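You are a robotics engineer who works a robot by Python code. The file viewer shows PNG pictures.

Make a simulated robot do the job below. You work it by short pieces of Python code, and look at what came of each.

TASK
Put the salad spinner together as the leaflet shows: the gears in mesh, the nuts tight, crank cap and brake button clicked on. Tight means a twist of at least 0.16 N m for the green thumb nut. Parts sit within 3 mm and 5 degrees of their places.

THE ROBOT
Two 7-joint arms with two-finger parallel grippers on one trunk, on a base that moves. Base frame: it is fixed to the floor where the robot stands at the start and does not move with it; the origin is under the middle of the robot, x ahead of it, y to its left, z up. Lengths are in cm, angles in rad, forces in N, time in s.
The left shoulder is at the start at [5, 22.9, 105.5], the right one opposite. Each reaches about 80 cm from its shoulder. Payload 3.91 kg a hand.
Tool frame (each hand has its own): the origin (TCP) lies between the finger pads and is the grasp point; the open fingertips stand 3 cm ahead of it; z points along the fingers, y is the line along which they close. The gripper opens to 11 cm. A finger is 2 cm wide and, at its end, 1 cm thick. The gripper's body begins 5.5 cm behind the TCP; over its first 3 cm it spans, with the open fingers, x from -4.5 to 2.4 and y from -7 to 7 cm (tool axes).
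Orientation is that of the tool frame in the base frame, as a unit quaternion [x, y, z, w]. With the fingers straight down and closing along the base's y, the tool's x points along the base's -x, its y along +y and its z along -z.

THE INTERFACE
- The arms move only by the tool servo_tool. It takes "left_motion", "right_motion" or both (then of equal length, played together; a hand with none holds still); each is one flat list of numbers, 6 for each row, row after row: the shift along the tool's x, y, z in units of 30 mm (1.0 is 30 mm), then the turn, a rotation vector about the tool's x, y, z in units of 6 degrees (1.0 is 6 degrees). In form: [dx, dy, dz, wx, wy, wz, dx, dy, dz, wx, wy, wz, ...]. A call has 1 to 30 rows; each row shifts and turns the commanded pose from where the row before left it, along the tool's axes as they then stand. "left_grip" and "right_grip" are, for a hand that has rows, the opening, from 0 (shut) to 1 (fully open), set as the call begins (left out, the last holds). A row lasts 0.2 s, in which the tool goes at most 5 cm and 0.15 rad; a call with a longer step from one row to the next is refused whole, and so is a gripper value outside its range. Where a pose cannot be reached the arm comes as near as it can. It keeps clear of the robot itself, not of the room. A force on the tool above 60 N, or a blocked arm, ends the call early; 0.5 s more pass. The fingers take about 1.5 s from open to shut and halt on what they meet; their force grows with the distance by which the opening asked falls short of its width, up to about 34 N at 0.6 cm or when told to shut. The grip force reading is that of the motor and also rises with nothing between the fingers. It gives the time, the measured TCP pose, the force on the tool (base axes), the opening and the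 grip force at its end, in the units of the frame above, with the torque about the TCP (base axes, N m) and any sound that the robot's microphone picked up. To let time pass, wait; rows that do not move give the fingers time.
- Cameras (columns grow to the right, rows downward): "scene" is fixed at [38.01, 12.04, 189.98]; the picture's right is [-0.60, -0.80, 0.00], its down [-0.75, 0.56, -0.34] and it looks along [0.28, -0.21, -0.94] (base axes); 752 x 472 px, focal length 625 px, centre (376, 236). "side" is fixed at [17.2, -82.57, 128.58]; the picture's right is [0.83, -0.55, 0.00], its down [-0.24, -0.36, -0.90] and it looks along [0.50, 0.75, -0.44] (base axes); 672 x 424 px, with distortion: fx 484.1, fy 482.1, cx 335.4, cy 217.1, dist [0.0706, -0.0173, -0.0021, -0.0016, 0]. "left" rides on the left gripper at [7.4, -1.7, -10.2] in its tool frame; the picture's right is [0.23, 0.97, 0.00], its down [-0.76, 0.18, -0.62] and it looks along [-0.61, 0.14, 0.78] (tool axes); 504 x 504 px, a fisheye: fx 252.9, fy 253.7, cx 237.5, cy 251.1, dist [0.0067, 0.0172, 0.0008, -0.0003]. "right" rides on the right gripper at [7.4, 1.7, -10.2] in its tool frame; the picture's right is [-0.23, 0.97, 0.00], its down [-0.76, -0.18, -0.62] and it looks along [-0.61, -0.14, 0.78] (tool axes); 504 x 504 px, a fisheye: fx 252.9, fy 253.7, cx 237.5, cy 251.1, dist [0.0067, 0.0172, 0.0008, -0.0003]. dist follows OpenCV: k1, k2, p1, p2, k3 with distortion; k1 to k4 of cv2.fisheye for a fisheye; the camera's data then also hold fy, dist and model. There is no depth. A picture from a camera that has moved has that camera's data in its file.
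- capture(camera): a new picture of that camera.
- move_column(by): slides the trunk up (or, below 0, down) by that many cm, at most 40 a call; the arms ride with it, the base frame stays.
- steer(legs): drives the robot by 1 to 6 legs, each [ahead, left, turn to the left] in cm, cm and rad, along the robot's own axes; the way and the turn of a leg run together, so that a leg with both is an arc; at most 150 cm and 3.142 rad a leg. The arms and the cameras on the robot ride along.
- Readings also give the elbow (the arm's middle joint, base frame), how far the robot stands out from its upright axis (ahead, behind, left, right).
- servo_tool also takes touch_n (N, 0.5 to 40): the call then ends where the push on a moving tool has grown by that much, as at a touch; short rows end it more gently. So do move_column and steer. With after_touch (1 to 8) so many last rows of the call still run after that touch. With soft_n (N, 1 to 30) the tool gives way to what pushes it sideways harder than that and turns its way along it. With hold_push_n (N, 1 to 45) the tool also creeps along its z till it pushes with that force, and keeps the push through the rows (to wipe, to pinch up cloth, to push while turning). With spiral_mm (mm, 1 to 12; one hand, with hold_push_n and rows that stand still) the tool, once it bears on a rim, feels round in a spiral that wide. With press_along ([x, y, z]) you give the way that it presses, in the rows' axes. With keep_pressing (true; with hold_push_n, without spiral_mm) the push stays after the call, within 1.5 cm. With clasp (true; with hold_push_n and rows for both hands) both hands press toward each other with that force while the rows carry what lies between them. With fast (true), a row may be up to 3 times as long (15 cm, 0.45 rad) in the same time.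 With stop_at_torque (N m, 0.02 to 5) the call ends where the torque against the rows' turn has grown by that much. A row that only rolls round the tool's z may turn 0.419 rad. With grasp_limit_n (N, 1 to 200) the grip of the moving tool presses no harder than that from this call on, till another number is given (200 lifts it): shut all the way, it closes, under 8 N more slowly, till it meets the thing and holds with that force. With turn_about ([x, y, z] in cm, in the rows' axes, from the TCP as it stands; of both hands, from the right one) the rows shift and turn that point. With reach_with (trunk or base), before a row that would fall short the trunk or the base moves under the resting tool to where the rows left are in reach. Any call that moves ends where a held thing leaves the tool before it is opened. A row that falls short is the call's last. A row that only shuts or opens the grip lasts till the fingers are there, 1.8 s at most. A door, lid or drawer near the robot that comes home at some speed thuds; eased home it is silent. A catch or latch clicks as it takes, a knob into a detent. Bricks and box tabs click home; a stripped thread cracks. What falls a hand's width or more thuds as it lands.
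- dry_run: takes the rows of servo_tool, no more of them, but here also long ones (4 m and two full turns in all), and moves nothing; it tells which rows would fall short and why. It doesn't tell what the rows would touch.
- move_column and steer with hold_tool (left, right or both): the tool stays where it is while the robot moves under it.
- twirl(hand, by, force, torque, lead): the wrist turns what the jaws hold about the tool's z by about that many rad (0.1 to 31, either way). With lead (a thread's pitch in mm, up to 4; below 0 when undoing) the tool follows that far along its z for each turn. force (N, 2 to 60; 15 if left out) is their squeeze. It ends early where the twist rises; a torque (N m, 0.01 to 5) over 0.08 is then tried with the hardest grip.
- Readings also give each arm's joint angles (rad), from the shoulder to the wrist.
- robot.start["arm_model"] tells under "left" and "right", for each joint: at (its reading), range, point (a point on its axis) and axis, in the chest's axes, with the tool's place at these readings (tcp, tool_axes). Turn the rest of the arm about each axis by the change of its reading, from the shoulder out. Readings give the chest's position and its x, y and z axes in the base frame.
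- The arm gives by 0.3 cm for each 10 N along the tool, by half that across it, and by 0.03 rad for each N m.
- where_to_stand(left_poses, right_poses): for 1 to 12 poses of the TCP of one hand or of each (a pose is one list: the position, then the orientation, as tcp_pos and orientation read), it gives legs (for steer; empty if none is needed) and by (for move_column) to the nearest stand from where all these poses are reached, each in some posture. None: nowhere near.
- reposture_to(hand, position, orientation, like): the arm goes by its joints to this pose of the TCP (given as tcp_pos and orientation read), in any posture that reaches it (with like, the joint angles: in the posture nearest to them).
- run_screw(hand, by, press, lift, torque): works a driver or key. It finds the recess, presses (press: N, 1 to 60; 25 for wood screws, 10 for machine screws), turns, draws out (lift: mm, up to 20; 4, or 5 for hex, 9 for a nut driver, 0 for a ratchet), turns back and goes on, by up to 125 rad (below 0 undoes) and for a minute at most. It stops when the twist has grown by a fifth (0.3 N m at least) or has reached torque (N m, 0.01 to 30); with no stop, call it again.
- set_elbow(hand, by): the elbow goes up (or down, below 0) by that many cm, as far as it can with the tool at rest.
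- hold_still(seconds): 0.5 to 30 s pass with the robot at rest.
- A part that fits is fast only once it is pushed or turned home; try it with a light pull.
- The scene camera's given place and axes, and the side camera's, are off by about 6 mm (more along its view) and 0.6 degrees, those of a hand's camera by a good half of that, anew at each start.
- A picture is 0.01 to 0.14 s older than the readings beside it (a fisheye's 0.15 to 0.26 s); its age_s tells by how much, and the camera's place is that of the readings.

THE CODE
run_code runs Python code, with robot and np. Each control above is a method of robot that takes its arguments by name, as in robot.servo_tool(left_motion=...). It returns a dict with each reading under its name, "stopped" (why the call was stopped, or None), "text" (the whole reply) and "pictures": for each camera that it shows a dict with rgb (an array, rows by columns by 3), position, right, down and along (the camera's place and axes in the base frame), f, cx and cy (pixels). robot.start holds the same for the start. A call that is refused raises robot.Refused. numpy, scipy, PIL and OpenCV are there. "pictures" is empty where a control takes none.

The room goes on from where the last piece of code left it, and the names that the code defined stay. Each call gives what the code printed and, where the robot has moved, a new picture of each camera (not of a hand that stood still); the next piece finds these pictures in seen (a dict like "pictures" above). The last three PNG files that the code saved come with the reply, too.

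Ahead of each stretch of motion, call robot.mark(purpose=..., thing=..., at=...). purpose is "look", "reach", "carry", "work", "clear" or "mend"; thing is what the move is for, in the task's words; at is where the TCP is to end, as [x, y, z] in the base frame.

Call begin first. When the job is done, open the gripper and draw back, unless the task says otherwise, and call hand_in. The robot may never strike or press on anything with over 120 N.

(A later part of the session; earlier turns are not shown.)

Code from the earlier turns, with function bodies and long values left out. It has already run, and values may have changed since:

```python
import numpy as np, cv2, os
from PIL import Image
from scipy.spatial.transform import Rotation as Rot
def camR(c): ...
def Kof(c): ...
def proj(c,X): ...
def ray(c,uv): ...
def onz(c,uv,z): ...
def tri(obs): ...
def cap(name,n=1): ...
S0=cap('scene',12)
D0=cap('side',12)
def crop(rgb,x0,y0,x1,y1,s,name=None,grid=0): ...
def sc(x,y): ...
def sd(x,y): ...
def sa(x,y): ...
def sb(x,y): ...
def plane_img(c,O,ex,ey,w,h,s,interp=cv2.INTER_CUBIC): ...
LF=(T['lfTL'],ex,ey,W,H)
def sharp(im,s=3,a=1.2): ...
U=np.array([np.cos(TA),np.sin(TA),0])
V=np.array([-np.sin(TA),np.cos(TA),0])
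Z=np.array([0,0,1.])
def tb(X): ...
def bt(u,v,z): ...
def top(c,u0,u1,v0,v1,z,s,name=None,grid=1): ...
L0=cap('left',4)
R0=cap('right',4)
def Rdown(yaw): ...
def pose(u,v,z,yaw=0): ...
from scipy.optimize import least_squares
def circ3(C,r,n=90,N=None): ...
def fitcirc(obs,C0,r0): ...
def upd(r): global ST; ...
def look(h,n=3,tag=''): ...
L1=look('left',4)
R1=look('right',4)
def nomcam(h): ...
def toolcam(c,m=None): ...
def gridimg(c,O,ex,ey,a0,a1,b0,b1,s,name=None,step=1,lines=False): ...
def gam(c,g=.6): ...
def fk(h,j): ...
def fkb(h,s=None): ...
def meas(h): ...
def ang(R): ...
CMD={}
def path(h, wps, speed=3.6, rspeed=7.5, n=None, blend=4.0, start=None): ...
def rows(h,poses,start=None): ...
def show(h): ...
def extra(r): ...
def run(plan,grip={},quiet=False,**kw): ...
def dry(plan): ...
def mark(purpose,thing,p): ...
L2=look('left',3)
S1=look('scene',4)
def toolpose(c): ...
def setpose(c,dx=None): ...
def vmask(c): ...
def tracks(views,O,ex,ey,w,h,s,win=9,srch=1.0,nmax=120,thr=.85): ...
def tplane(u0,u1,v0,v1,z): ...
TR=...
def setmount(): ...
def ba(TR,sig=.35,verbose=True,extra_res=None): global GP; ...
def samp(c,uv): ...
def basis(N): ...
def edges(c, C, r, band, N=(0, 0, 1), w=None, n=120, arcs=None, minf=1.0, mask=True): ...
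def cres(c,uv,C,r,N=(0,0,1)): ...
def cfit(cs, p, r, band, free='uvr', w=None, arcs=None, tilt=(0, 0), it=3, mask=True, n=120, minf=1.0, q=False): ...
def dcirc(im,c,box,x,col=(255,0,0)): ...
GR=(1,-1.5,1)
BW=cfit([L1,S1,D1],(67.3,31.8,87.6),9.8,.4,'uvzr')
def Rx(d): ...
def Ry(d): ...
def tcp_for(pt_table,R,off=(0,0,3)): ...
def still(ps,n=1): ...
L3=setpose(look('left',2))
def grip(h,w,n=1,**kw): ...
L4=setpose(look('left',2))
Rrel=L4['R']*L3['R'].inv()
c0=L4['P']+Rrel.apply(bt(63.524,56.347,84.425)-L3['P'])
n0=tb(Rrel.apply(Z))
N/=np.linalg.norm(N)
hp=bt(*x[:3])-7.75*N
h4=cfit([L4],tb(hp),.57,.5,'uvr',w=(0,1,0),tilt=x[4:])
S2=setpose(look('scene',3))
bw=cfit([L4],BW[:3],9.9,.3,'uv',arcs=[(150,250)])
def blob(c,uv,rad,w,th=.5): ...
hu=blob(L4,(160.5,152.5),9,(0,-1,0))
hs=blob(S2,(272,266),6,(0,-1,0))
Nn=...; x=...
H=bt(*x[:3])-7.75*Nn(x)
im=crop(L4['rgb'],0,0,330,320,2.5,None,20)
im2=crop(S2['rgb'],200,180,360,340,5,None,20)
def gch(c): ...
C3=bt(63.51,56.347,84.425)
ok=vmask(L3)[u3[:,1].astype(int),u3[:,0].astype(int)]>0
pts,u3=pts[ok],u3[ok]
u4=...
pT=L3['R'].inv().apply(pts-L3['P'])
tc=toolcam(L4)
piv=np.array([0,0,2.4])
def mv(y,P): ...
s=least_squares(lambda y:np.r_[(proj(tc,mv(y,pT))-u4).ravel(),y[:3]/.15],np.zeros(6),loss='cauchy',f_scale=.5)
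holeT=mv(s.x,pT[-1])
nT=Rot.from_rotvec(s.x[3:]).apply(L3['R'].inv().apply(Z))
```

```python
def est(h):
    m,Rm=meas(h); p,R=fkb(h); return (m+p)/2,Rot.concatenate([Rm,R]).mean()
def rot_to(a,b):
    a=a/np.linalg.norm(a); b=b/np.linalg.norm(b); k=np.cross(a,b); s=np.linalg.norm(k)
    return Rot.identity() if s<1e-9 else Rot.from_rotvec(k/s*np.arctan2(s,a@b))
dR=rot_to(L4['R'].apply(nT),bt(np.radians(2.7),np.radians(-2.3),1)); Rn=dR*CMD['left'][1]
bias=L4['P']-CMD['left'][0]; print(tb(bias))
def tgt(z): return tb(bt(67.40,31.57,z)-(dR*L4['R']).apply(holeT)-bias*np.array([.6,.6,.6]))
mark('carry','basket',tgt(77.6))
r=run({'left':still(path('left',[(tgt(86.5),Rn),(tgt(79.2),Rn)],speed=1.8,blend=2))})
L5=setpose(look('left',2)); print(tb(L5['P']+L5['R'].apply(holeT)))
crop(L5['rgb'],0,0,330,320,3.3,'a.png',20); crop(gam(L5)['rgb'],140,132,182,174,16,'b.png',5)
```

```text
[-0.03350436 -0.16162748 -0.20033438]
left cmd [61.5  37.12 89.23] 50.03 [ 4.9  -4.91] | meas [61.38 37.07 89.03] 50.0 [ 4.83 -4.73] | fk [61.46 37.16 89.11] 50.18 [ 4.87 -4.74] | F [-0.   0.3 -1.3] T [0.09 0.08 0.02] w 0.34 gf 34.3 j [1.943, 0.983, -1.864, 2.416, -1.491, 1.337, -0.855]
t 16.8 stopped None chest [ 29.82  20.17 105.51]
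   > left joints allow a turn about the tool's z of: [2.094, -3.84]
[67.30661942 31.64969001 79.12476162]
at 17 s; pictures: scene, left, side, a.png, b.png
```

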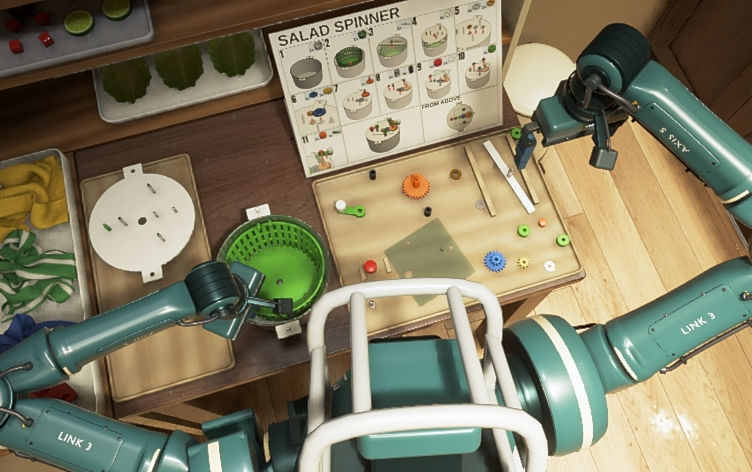

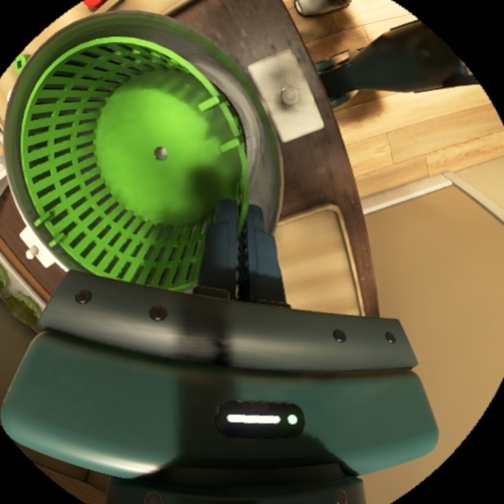

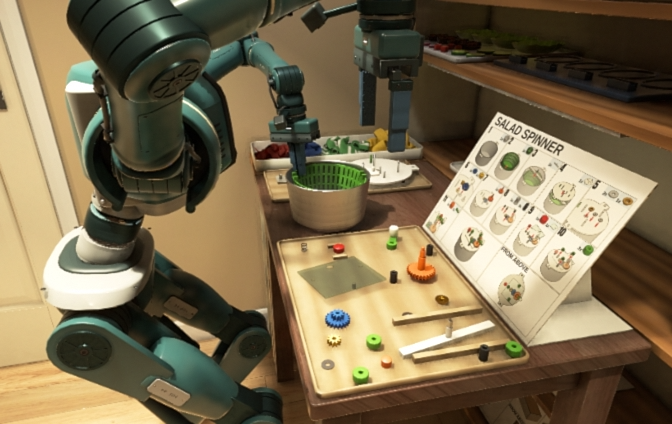

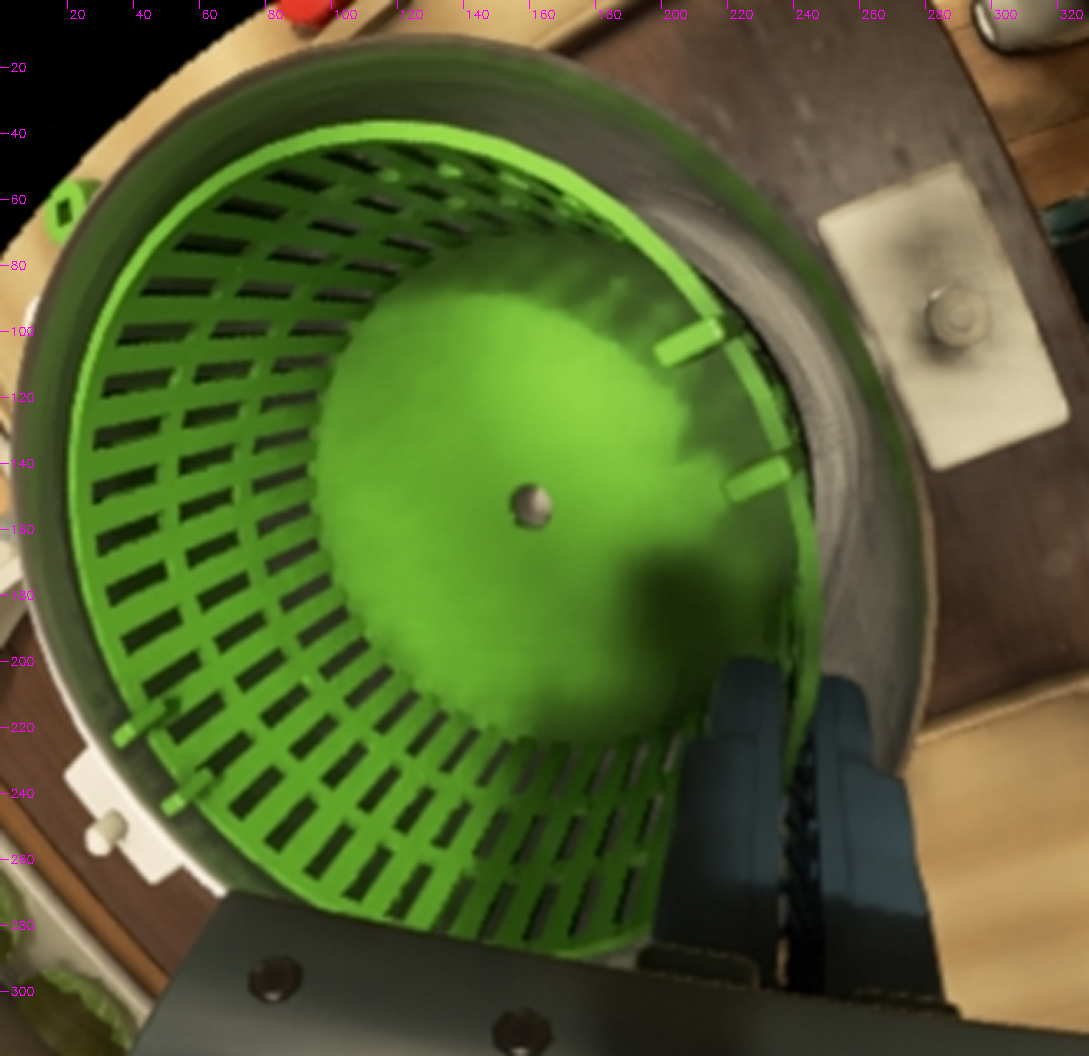

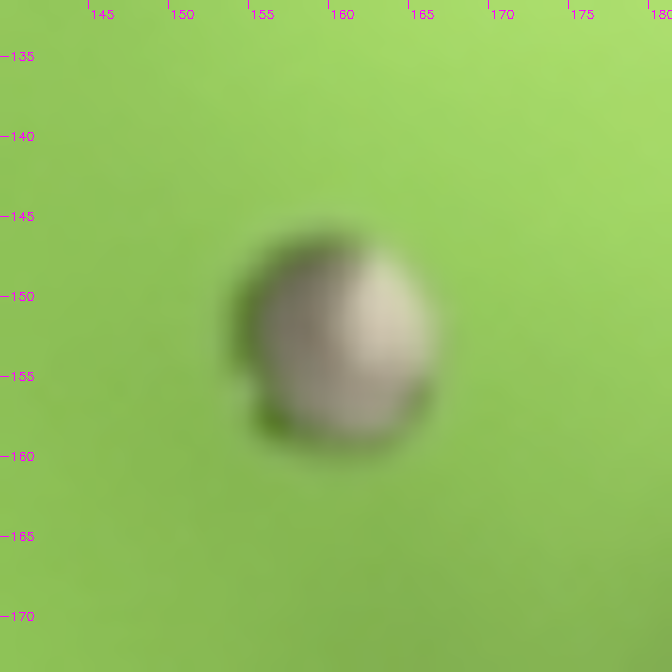

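```python
bw=cfit([L5],BW[:3],9.87,.3,'uvz'); bw=cfit([L5],BW[:3],9.87,.3,'uvr')
hh=tb(L5['P']+L5['R'].apply(holeT)); d=bw[:2]-hh[:2]; print(d, tb(onz(L5,(33.5,251),87.6)),tb(onz(L5,(289.5,95.5),87.6)))
def cur(h): return tb(CMD[h][0])
d=np.clip(d,-.25,.25); p=cur('left')+[d[0],d[1],0]
r=run({'left':path('left',[(p-[0,0,.3],None),(p-[0,0,2.0],None)],speed=.35,blend=.2)},touch_n=2.5)
L6=setpose(look('left',2)); print(tb(L6['P']+L6['R'].apply(holeT)))
crop(L6['rgb'],0,0,330,320,3.3,'a.png',20); crop(gam(L6)['rgb'],140,132,182,174,16,'b.png',5)
```

```text
circle [67.348 31.652 87.465] r 9.87 tilt [0. 0.] n [44] med 0.25
circle [67.322 31.651 87.494] r 9.846 tilt [0. 0.] n [44] med 0.25
[0.01555435 0.00138542] [78.5299982  31.57536104 87.6       ] [56.35675947 31.7332014  87.6       ]
left cmd [61.51 37.15 87.89] 50.0 [ 4.83 -4.73] | meas [61.51 37.15 87.89] 50.0 [ 4.83 -4.73] | fk [61.48 37.19 87.79] 50.15 [ 4.76 -4.71] | F [-0.   0.1  1.4] T [0.12 0.1  0.  ] w 0.34 gf 34.3 j [1.908, 0.981, -1.883, 2.417, -1.539, 1.319, -0.848]
t 18.7 stopped stopped in row 7 (left hand): the force on the tool changed by as much as was asked; the commanded pose now lies on the row's line, as far along as the tool got chest [ 29.82  20.17 105.51]
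   > left joints allow a turn about the tool's z of: [2.094, -3.84]
   > stopped in row 7 (left hand): the force on the tool changed by as much as was asked; the commanded pose now lies on the row's line, as far along as the tool got
[67.35124794 31.75222056 77.85247657]
at 19 s; pictures: scene, left, side, a.png, b.png
```

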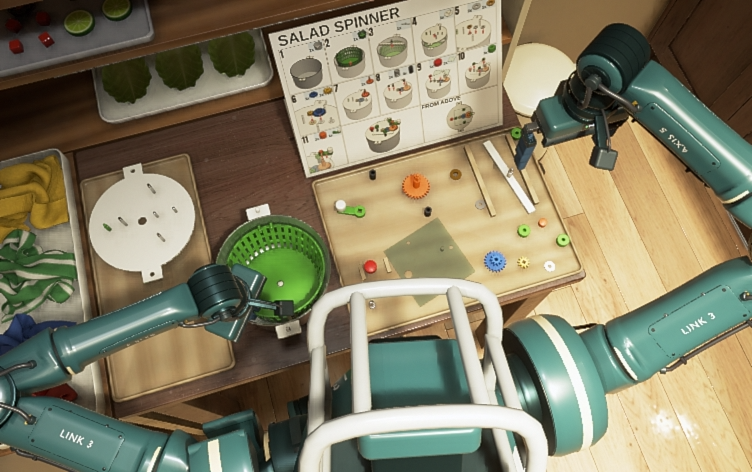

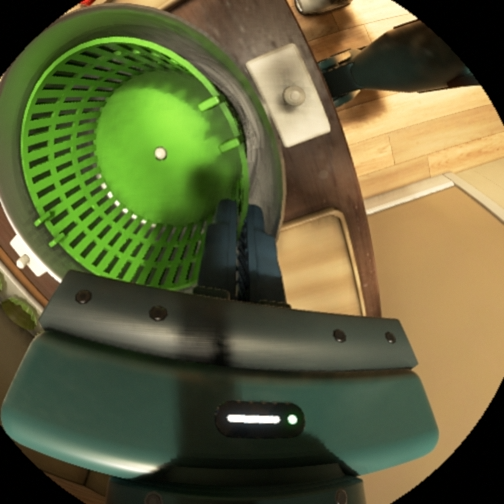

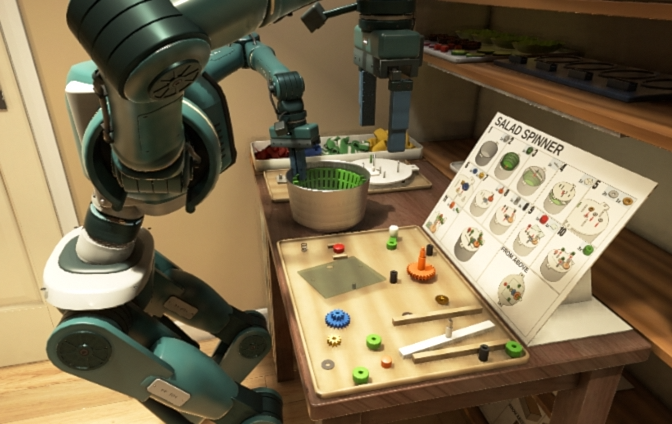

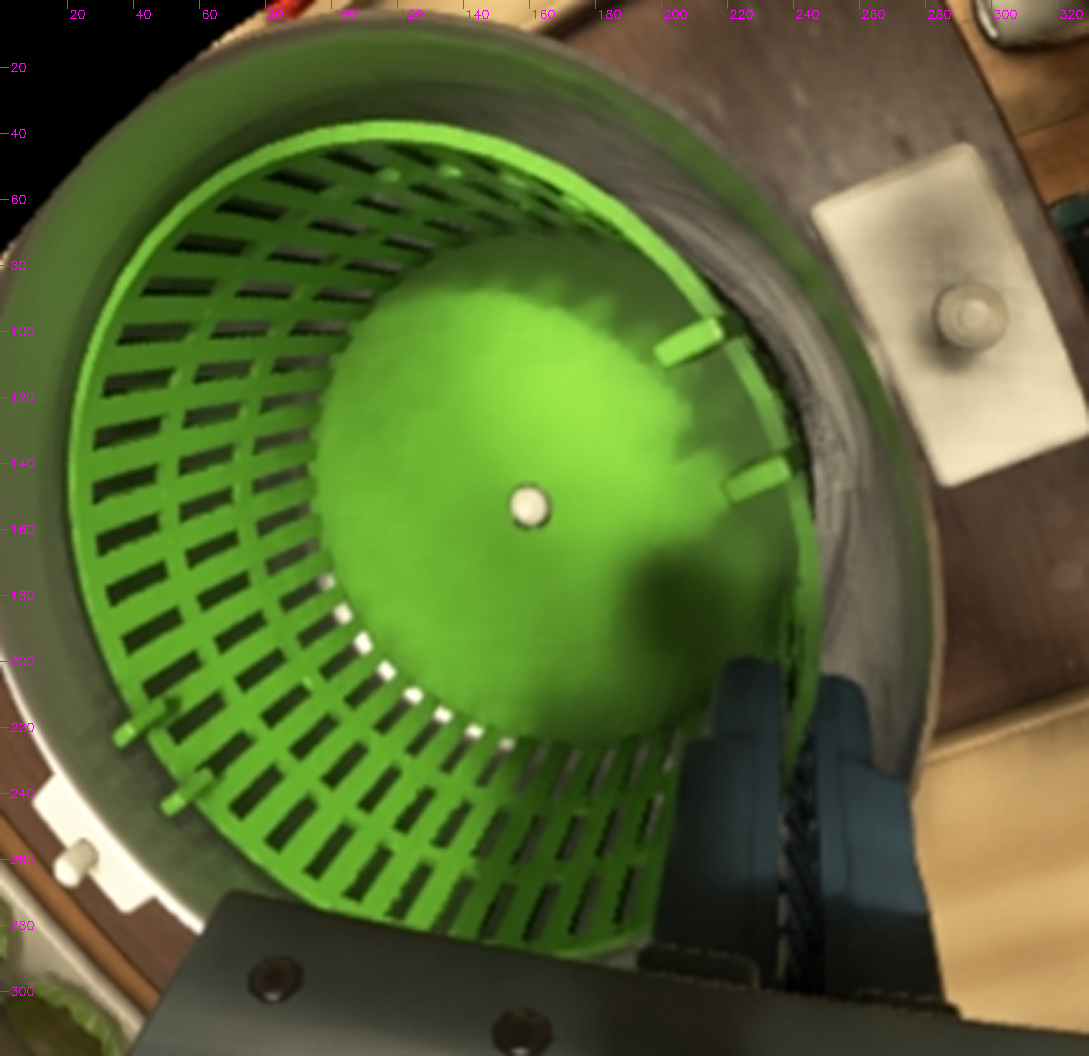

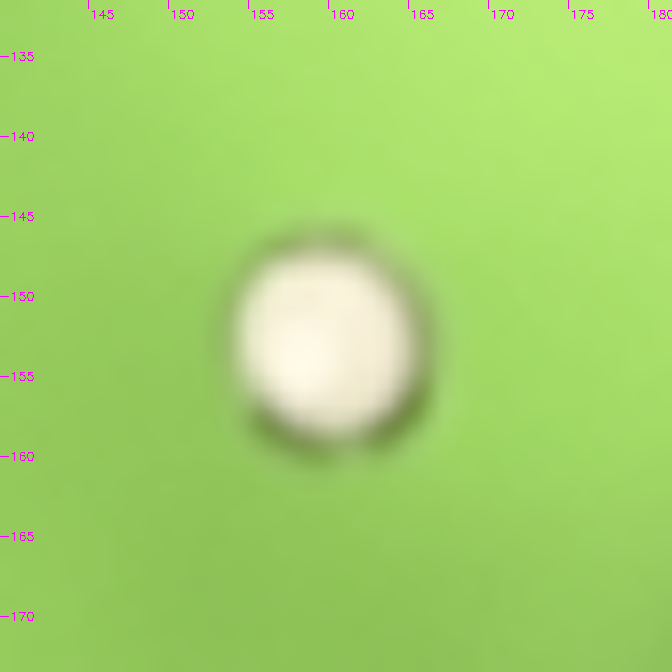

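```python
lid=cfit([S1,L1,L2],(86.7,53.9,78.7),10.1,.4,'uvzr',w=(0,0,-1))
lh=cfit([S1,L1,L2],lid[:3],.75,.35,'uvzr',w=(0,0,1))
ims=[top(c,74,100,41,67,lid[2],27,None,2) for c in(S1,L1,L2,L3)]
Image.fromarray(np.vstack([np.hstack(ims[:2]),np.hstack(ims[2:])])).save('a.png')
```

```text
circle [86.999 53.699 78.794] r 10.049 tilt [0. 0.] n [108, 91, 47] med 0.11
circle [87.038 53.743 78.656] r 0.756 tilt [0. 0.] n [120, 120, 120] med 0.09
at 19 s; pictures: a.png
```

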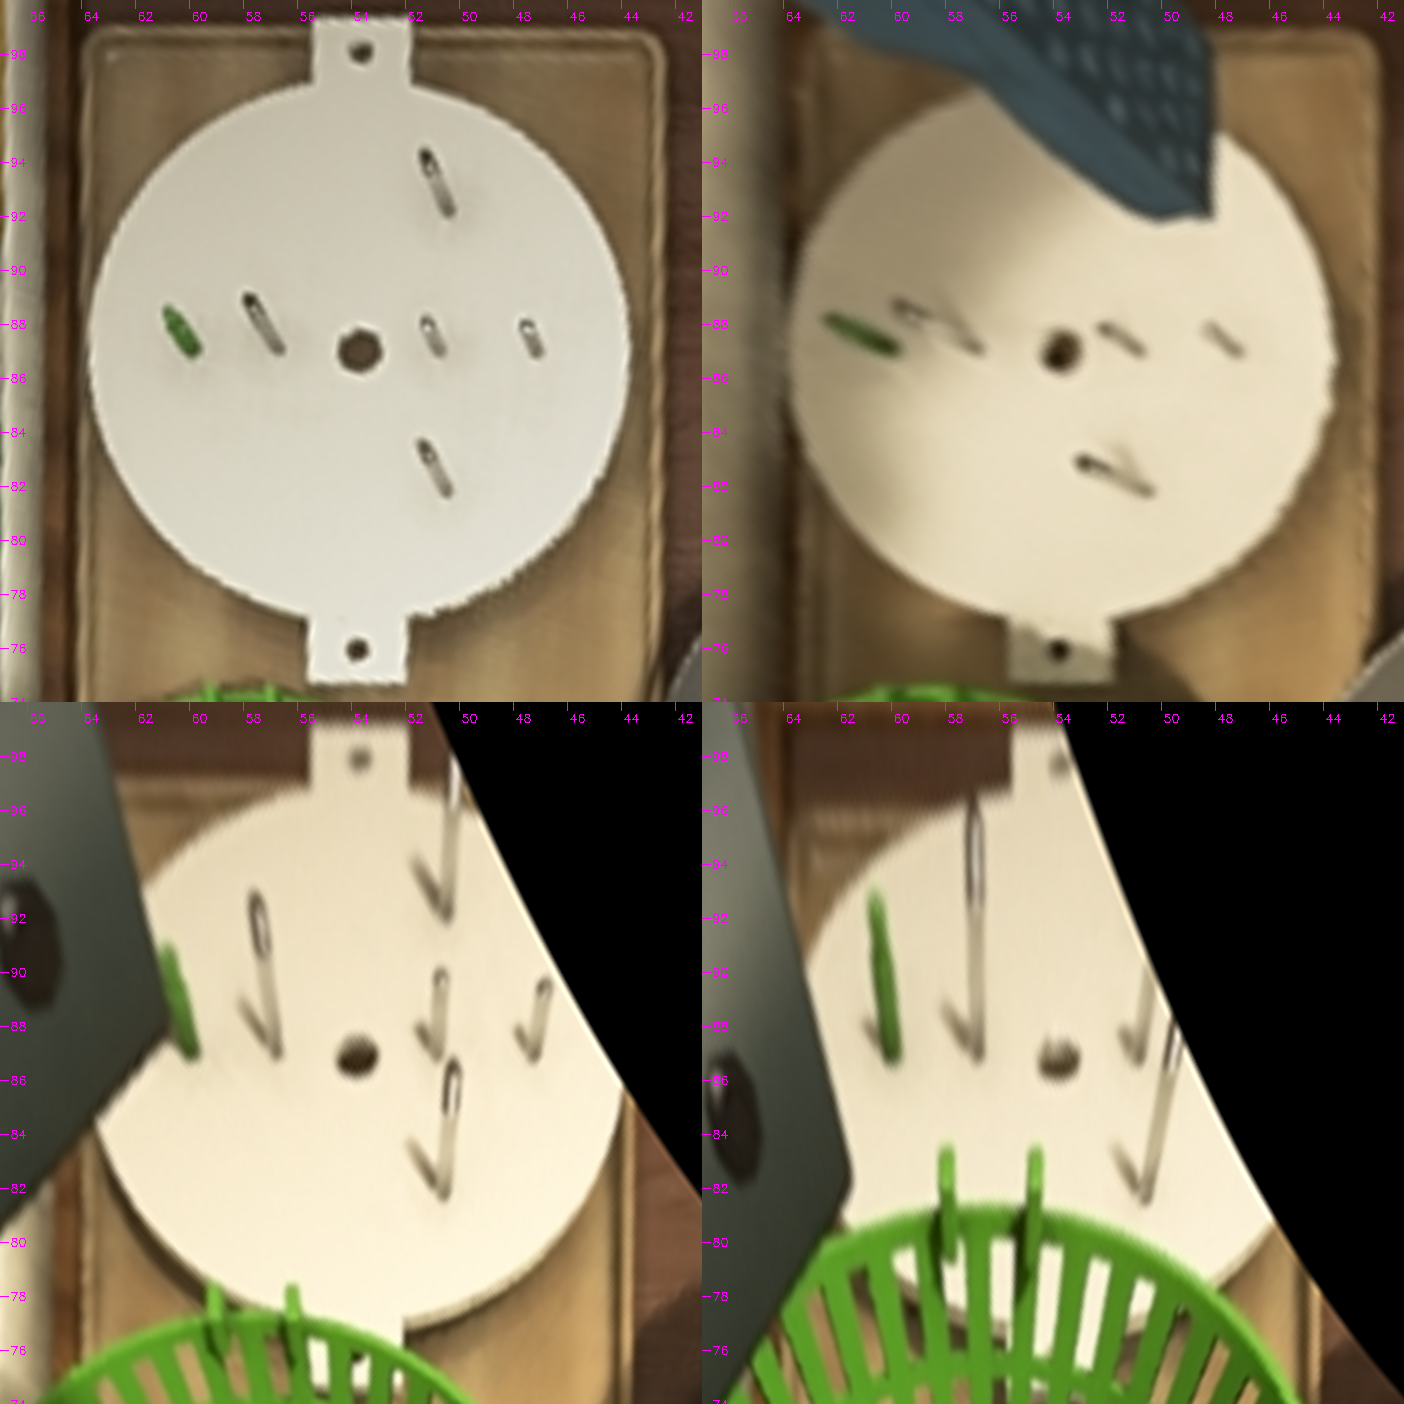

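```python
p=cur('left'); mark('clear','basket',p+[0,0,7])
r=run({'left':still(path('left',[(p+[0,0,.12],None)],n=2),1)},{'left':.95})
LG=np.array([89.65,53.57]); PL=39.2
mark('reach','lid',(LG[0],LG[1],83.0))
pl=path('left',[(p+[0,0,3.5],CMD['left'][1])],speed=1.3)
r=run({'left':pl},quiet=True) if False else None
pl=path('left',[(p+[0,0,8],CMD['left'][1]),(p+[10,7,10],None),((LG[0]-2,LG[1]-1.2,95),None),((LG[0],LG[1],87.7),Rdown(PL))],speed=3.0,blend=4)
dry({'left':pl})
for q,Q in pl[:8]: print(tb(q).round(2))
```

```text
left cmd [61.51 37.15 88.01] 50.0 [ 4.83 -4.73] | meas [61.51 37.13 87.8 ] 50.0 [ 4.83 -4.73] | fk [61.4  37.12 87.88] 50.05 [ 4.74 -4.69] | F [-0.4 -0.1  0.8] T [ 0.01 -0.03  0.02] w 0.93 gf 0.5 j [1.909, 0.979, -1.88, 2.419, -1.536, 1.321, -0.846]
t 20.1 stopped None chest [ 29.82  20.17 105.51]
   > left joints allow a turn about the tool's z of: [2.094, -3.84]
20 every row is in reach
[61.51 37.15 88.3 ]
[61.51 37.15 89.19]
[61.51 37.15 90.66]
[61.55 37.17 92.72]
[62.37 37.75 95.13]
[64.47 39.22 96.47]
[66.85 40.88 96.96]
[69.24 42.54 97.41]
at 20 s; pictures: scene, left, side
```

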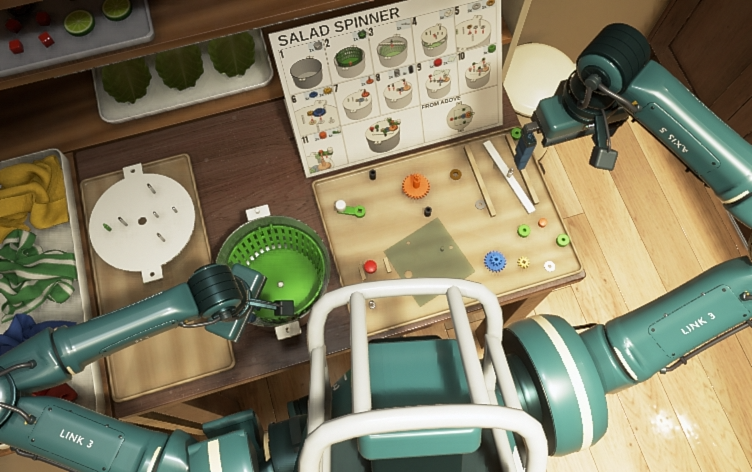

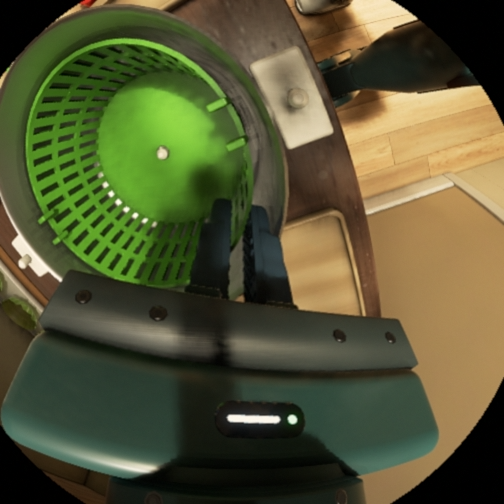

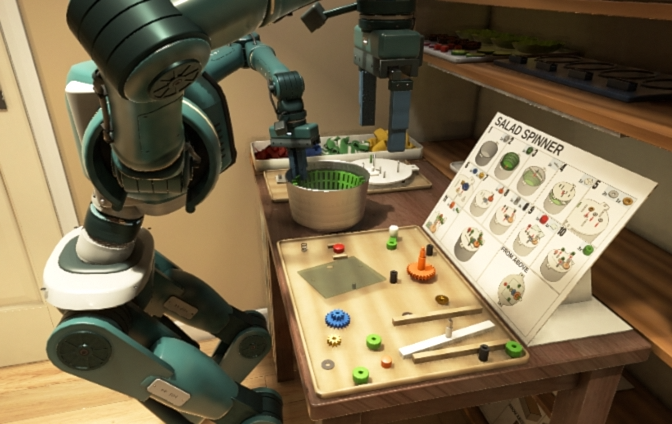

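```python
p=cur('left'); mark('clear','basket',p+[0,0,5])
r=run({'left':path('left',[(p+[0,0,5],None)],speed=1.8)},quiet=True)
L7=setpose(look('left',1))
mark('reach','lid',(LG[0],LG[1],83.0))
r=run({'left':still(path('left',[(p+[8,6,8],None),((LG[0]-2,LG[1]-1.2,94),None),((LG[0],LG[1],87.7),Rdown(PL))],speed=3.2,blend=4))},{'left':10})
L8=setpose(look('left',3)); S3=setpose(look('scene',5)); D3=setpose(look('side',3))
a=top(S3,53,82,17,46,85.2,24,None,2); b=top(L7,53,82,17,46,85.2,24,None,2); Image.fromarray(np.hstack([a,b])).save('a.png')
top(L8,73,100,40,67,78.8,40,'b.png',2)
```

```text
left cmd [89.65 53.57 87.7 ] 39.2 [-0. -0.] | meas [89.57 53.38 87.59] 39.4 [ 0.13 -0.46] | fk [89.58 53.55 87.72] 39.32 [ 0.15 -0.3 ] | F [-0.1 -0.7 -0.7] T [ 0.01 -0.01  0.  ] w 9.96 gf 0.0 j [1.714, 0.667, -1.829, 0.986, -1.379, 1.489, -2.154]
t 24.9 stopped None chest [ 29.81  20.24 105.54]
   > left joints allow a turn about the tool's z of: [0.698, -5.236]
at 25 s; pictures: scene, left, side, a.png, b.png
```

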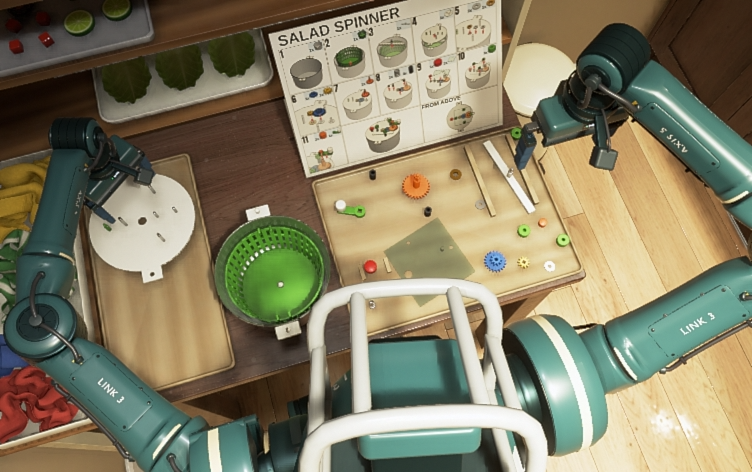

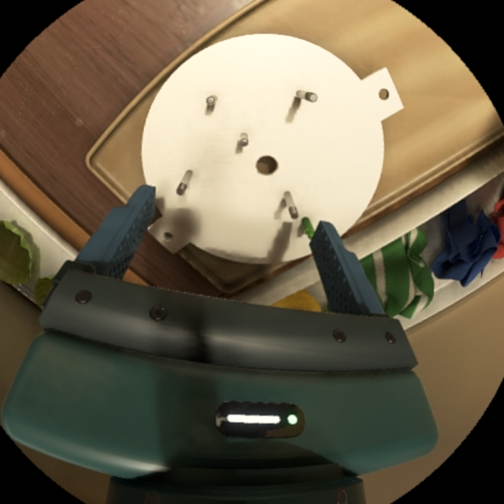

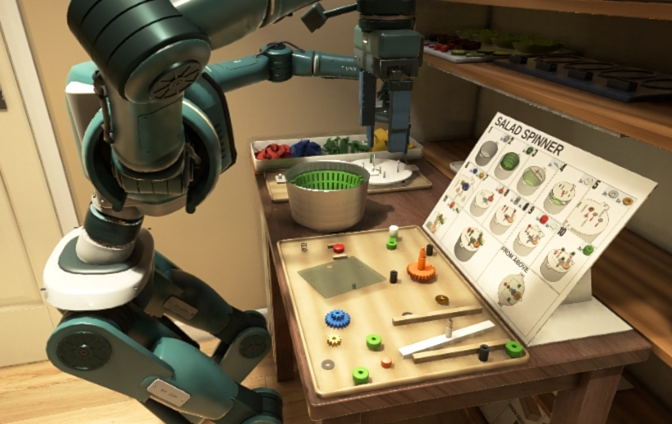

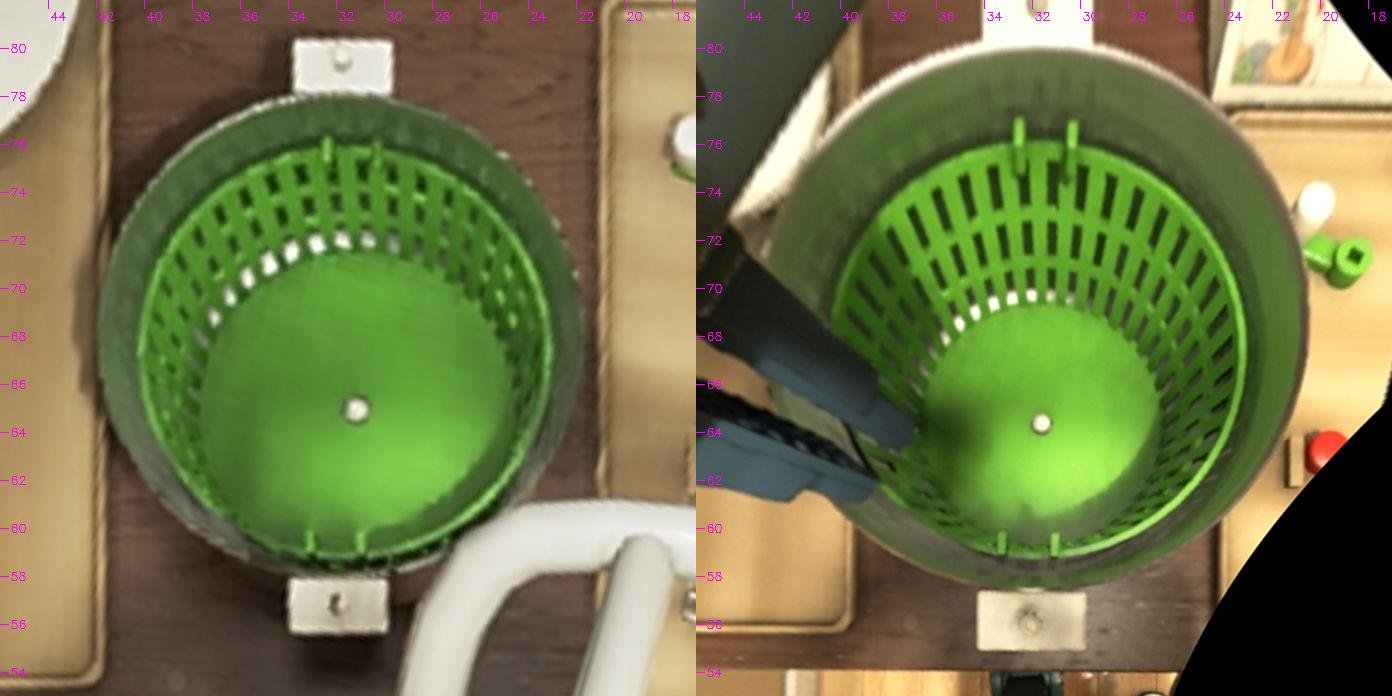

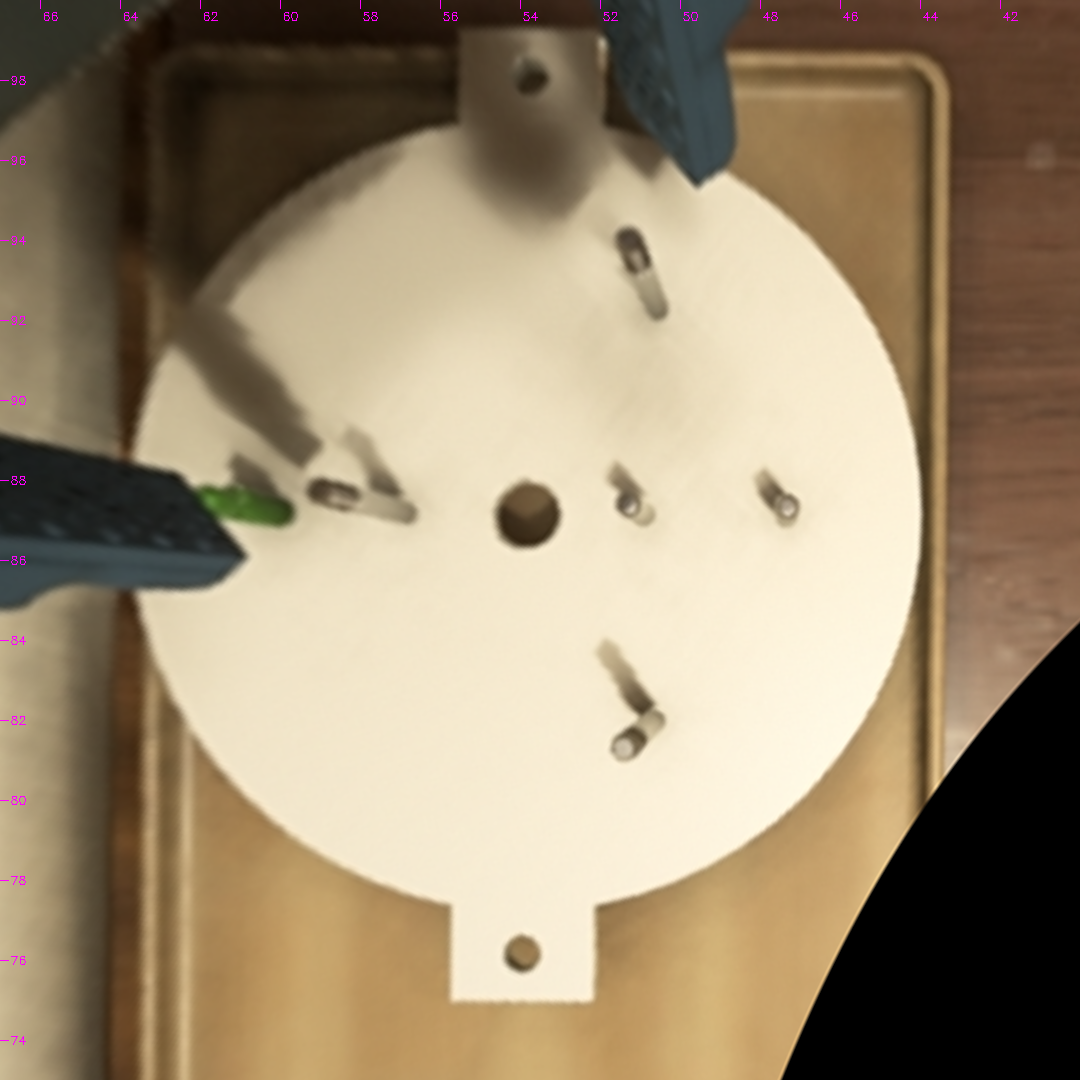

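```python
CMD['right']=est('right')
mark('reach','drive bar',(75.7,-17.1,80.8))
r=run({'right':still(path('right',[((75.7,-17.1,94),Rdown(-72)),((75.7,-17.1,85.8),Rdown(-80))],speed=3.2,blend=5))},{'right':3})
R2=setpose(look('right',3))
top(R2,56,88,-26,6,77.3,34,'a.png',2); crop(gam(R2,1.3)['rgb'],150,120,330,260,7,'b.png',10)
```

```text
right cmd [ 75.7 -17.1  85.8] -80.0 [0. 0.] | meas [ 75.86 -17.2   85.74] -80.03 [-0.06 -0.1 ] | fk [ 75.75 -17.14  85.83] -79.94 [-0.04 -0.15] | F [ 0.8 -0.6  0.7] T [0.01 0.03 0.03] w 3.02 gf 0.0 j [-0.752, 2.347, 0.309, 1.689, -1.005, 0.991, -1.388]
t 28.6 stopped None chest [ 29.81  20.23 105.54]
   > right joints allow a turn about the tool's z of: [4.538, -1.745]
at 29 s; pictures: scene, right, side, a.png, b.png
```

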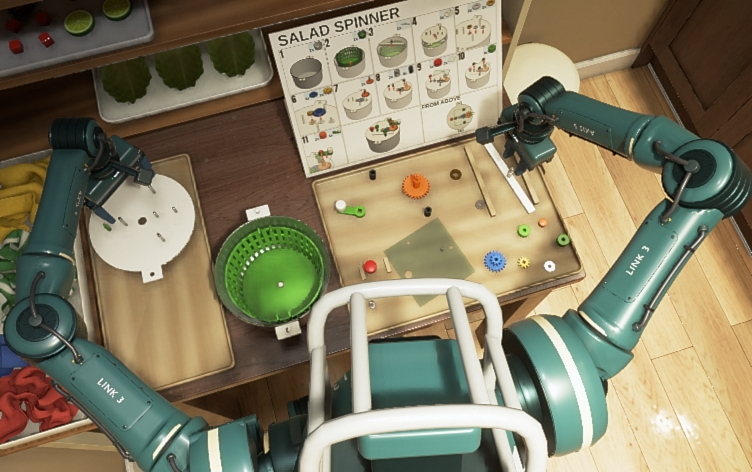

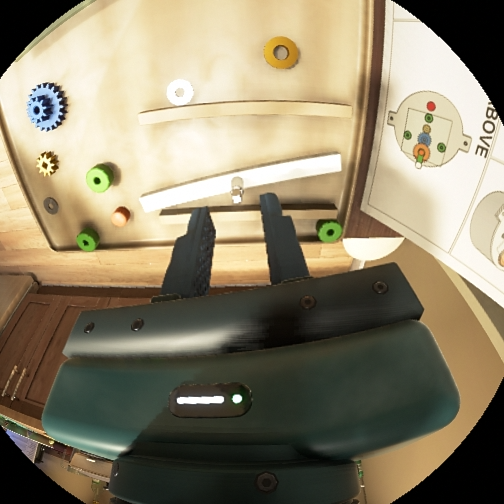

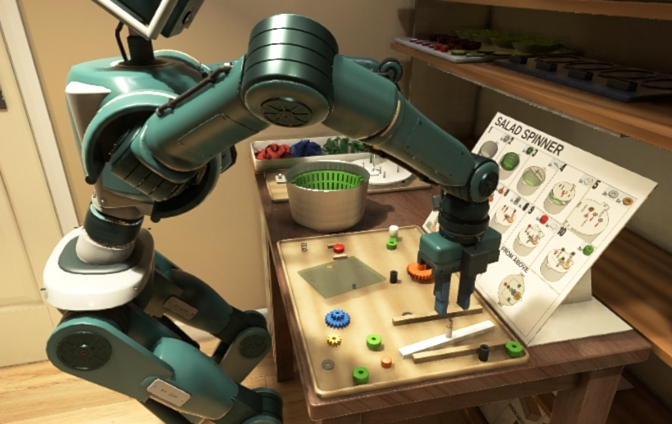

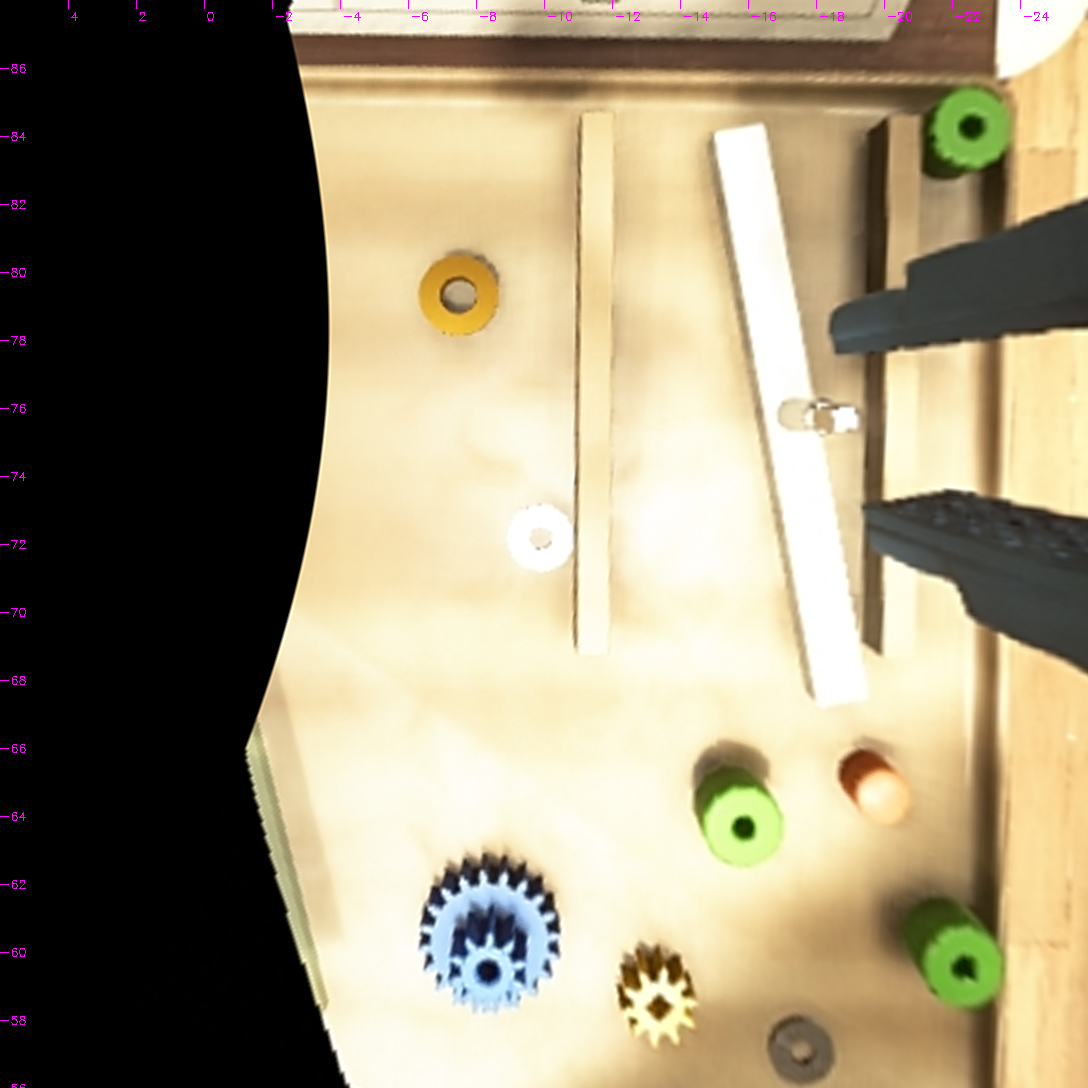

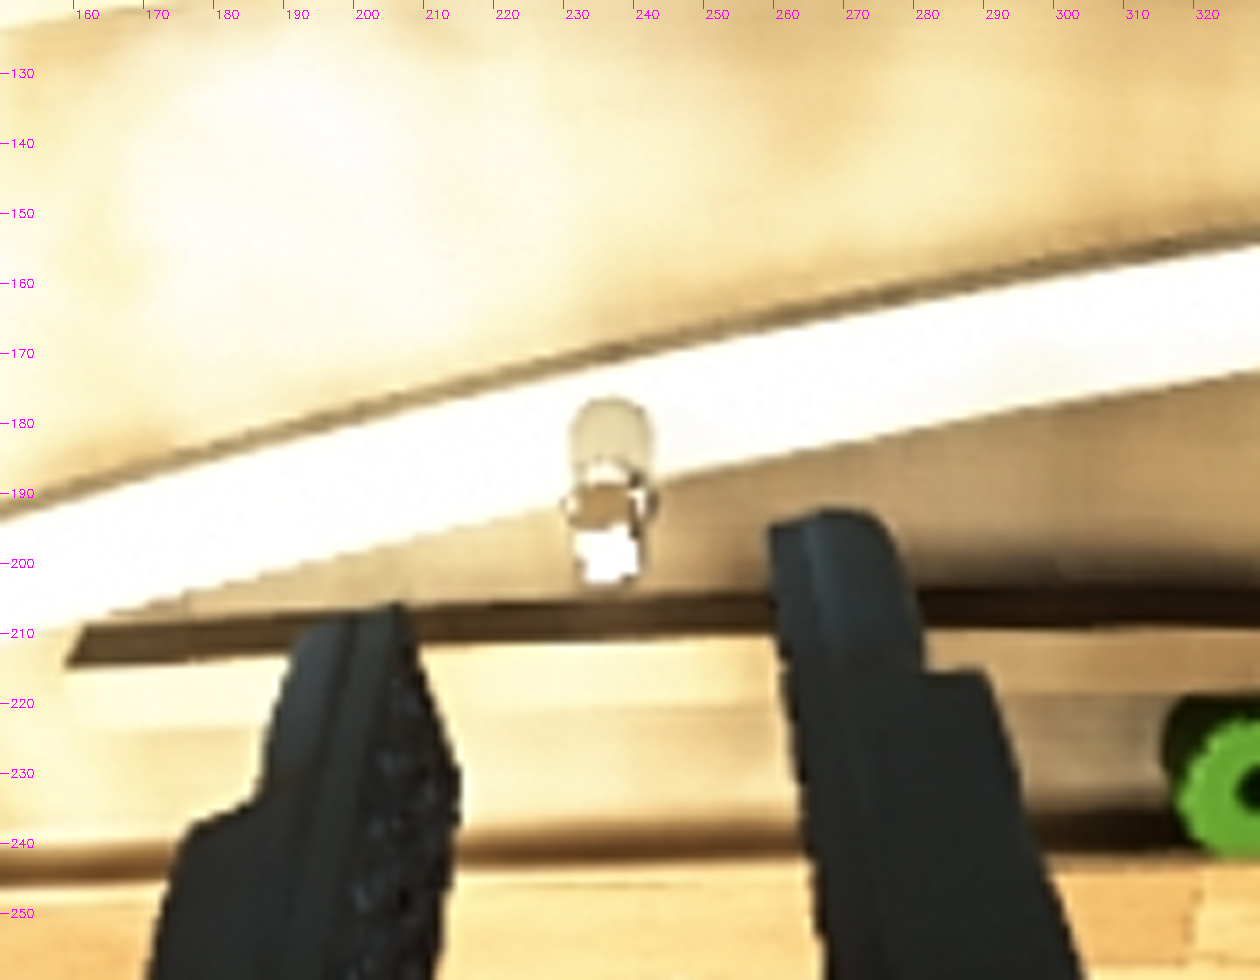

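```python
def ctrack(views,p,r,band,w=None,q=True):
    t=[]
    for c in views:
        try:
            uv=proj(c,bt(*p))[0]
            if not(5<uv[0]<c['rgb'].shape[1]-5 and 5<uv[1]<c['rgb'].shape[0]-5) or not vmask(c)[int(uv[1]),int(uv[0])]: continue
            x=cfit([c],p,r,band,'uv',w=w,q=True,n=48); t.append((c,proj(c,bt(*x[:3]))[0]))
        except Exception as e: pass
    return t
TR2=[]
for nm,t in dict(leaf=tracks([R2,S3,R1,L1,D3],*LF,14,win=11,thr=.8),leaf2=tracks([R2,S0,D0],*LF,10),tray=tracks([R2,R1,S0,R0,L1],*tplane(50,90,-27,24,76.7),14,thr=.8),
    lid=tracks([L8,S1,L1,L2],*tplane(72,102,40,68,78.75),14),tab=tracks([L8,S1,L1],*tplane(60,104,20,70,76.4),10),tab2=tracks([L7,L4,S3,L1],*tplane(45,104,0,70,76.4),10),
    floor=tracks([R2,L7,L4,L5,L3,R0,S0],*tplane(0,130,-120,90,0),3,srch=3),floor2=tracks([L7,L4,L5,L3,L2,L0],*tplane(0,100,-90,90,0),3,srch=3)).items():
    print(nm,len(t),sum(len(x) for x in t)); TR2+=t
CT={}
for nm,p,r,b,w,vs in [('washerB',(72.2,-9.85,76.6),1.0,.35,(0,0,-1),[R2,R1]),('brass',(79.3,-7.4,77),1.2,.4,(0,0,1),[R2,R1,S0]),('nutA',(64.1,-15.6,78),.32,.25,(0,1,0),[R2,R1,S0]),('nutB',(60.1,-22,78),.32,.25,(0,1,0),[R2,R1,S0]),('nutC',(84.2,-22,78),.32,.25,(0,1,0),[R2,R1,S0]),
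  ('lidc',(87.03,53.74,78.7),.76,.35,(0,0,1),[L8,L1,L2,S1]),('earN',(76,53.85,78.7),.42,.3,(0,0,1),[L8,L1,S1]),('lidrim',(87.0,53.7,78.75),10.05,.4,(0,0,-1),[L8,L1,S1])]:
    t=ctrack(vs,p,r,b,w); X,e=tri(t); print(nm,tb(X).round(2),e); CT[nm]=t
TRall=TR+TR2+[t for t in CT.values() for _ in range(2)]
X=ba(TRall)
for nm,t in CT.items(): X_,e=tri(t); print(nm,tb(X_).round(2),e)
Image.fromarray(plane_img(R2,LF[0]+LF[1]*20+LF[2]*8,LF[1],LF[2],22,22,50)).save('a.png')
```

```text
leaf 13 56
leaf2 11 33
tray 34 99
lid 26 71
tab 15 34
tab2 21 43
floor 0 0
floor2 36 100
washerB [71.93 -9.75 76.38] [0.17, 0.17]
brass [79.39 -7.42 76.69] [0.04, 0.06, 0.03]
nutA [ 63.9  -15.76  77.7 ] [0.02, 0.03, 0.05]
nutB [ 59.87 -22.14  77.69] [0.04, 0.03, 0.05]
nutC [ 84.08 -22.26  77.76] [0.02, 0.03, 0.02]
lidc [87.11 53.78 78.6 ] [0.09, 0.06, 0.02, 0.06]
earN [76.02 53.93 78.54] [0.09, 0.04, 0.09]
lidrim [87.18 53.94 78.46] [0.17, 0.07, 0.15]
left [0.1  0.05 0.22] [ 0.11 -0.02  0.32] +- [0.04 0.02 0.12] [0.05 0.07 0.05]
right [ 0.14  0.16 -0.24] [0.03 0.01 0.03] +- [0.04 0.03 0.12] [0.06 0.07 0.05]
scene [-0.17  0.2   0.01] [0.14 0.19 0.3 ] +- [0.13 0.13 0.14] [0.07 0.06 0.04]
side [-0.54 -0.18 -0.38] [-0.16  0.13 -0.22] +- [0.23 0.28 0.31] [0.2  0.17 0.16]
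GP [0.957 2.945 5.551] [0.01 0.11 0.02]
scene 215 0.07 
left 56 0.16 (array([-0.04,  0.01,  0.05]), array([ 0.01,  0.04, -0.03]))
right 53 0.14 (array([-0.06, -0.04, -0.04]), array([-0.01,  0.01, -0.03]))
right 113 0.11 (array([ 0.  ,  0.  , -0.09]), array([ 0.  ,  0.  , -0.01]))
left 140 0.1 (array([ 0.11,  0.05, -0.02]), array([-0.  , -0.02, -0.04]))
side 119 0.04 
scene 56 0.14 
left 24 0.12 (array([-0.02, -0.05,  0.01]), array([-0.03,  0.04, -0.01]))
right 68 0.07 (array([0.02, 0.01, 0.06]), array([-0.01,  0.03,  0.1 ]))
scene 28 0.14 
side 12 0.05 
left 47 0.07 (array([-0.02, -0.1 ,  0.03]), array([-0.03, -0.01,  0.03]))
left 57 0.2 (array([ 0.01, -0.11, -0.07]), array([-0.06, -0.08,  0.05]))
left 31 0.24 (array([-0.02,  0.2 ,  0.03]), array([ 0.14, -0.  , -0.04]))
left 29 0.14 (array([0.01, 0.02, 0.02]), array([-0.04,  0.06,  0.03]))
left 4 0.14 (array([ 0.  ,  0.01, -0.  ]), array([ 0.02, -0.01, -0.  ]))
[ 0.03 -0.33  0.08  0.34 -0.25  0.05 -0.06 -0.28]
[-0.47 -0.33  0.18 -0.4  -0.02  0.71  0.34  0.23]
washerB [71.94 -9.76 76.52] [0.16, 0.16]
brass [79.39 -7.41 76.78] [0.02, 0.02, 0.01]
nutA [ 63.91 -15.76  77.81] [0.01, 0.01, 0.02]
nutB [ 59.89 -22.14  77.79] [0.01, 0.02, 0.02]
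nutC [ 84.13 -22.29  77.77] [0.01, 0.03, 0.03]
lidc [87.18 53.79 78.59] [0.05, 0.04, 0.01, 0.02]
earN [76.06 53.9  78.61] [0.01, 0.01, 0.01]
lidrim [87.23 53.93 78.49] [0.09, 0.05, 0.08]
at 29 s; pictures: a.png
```

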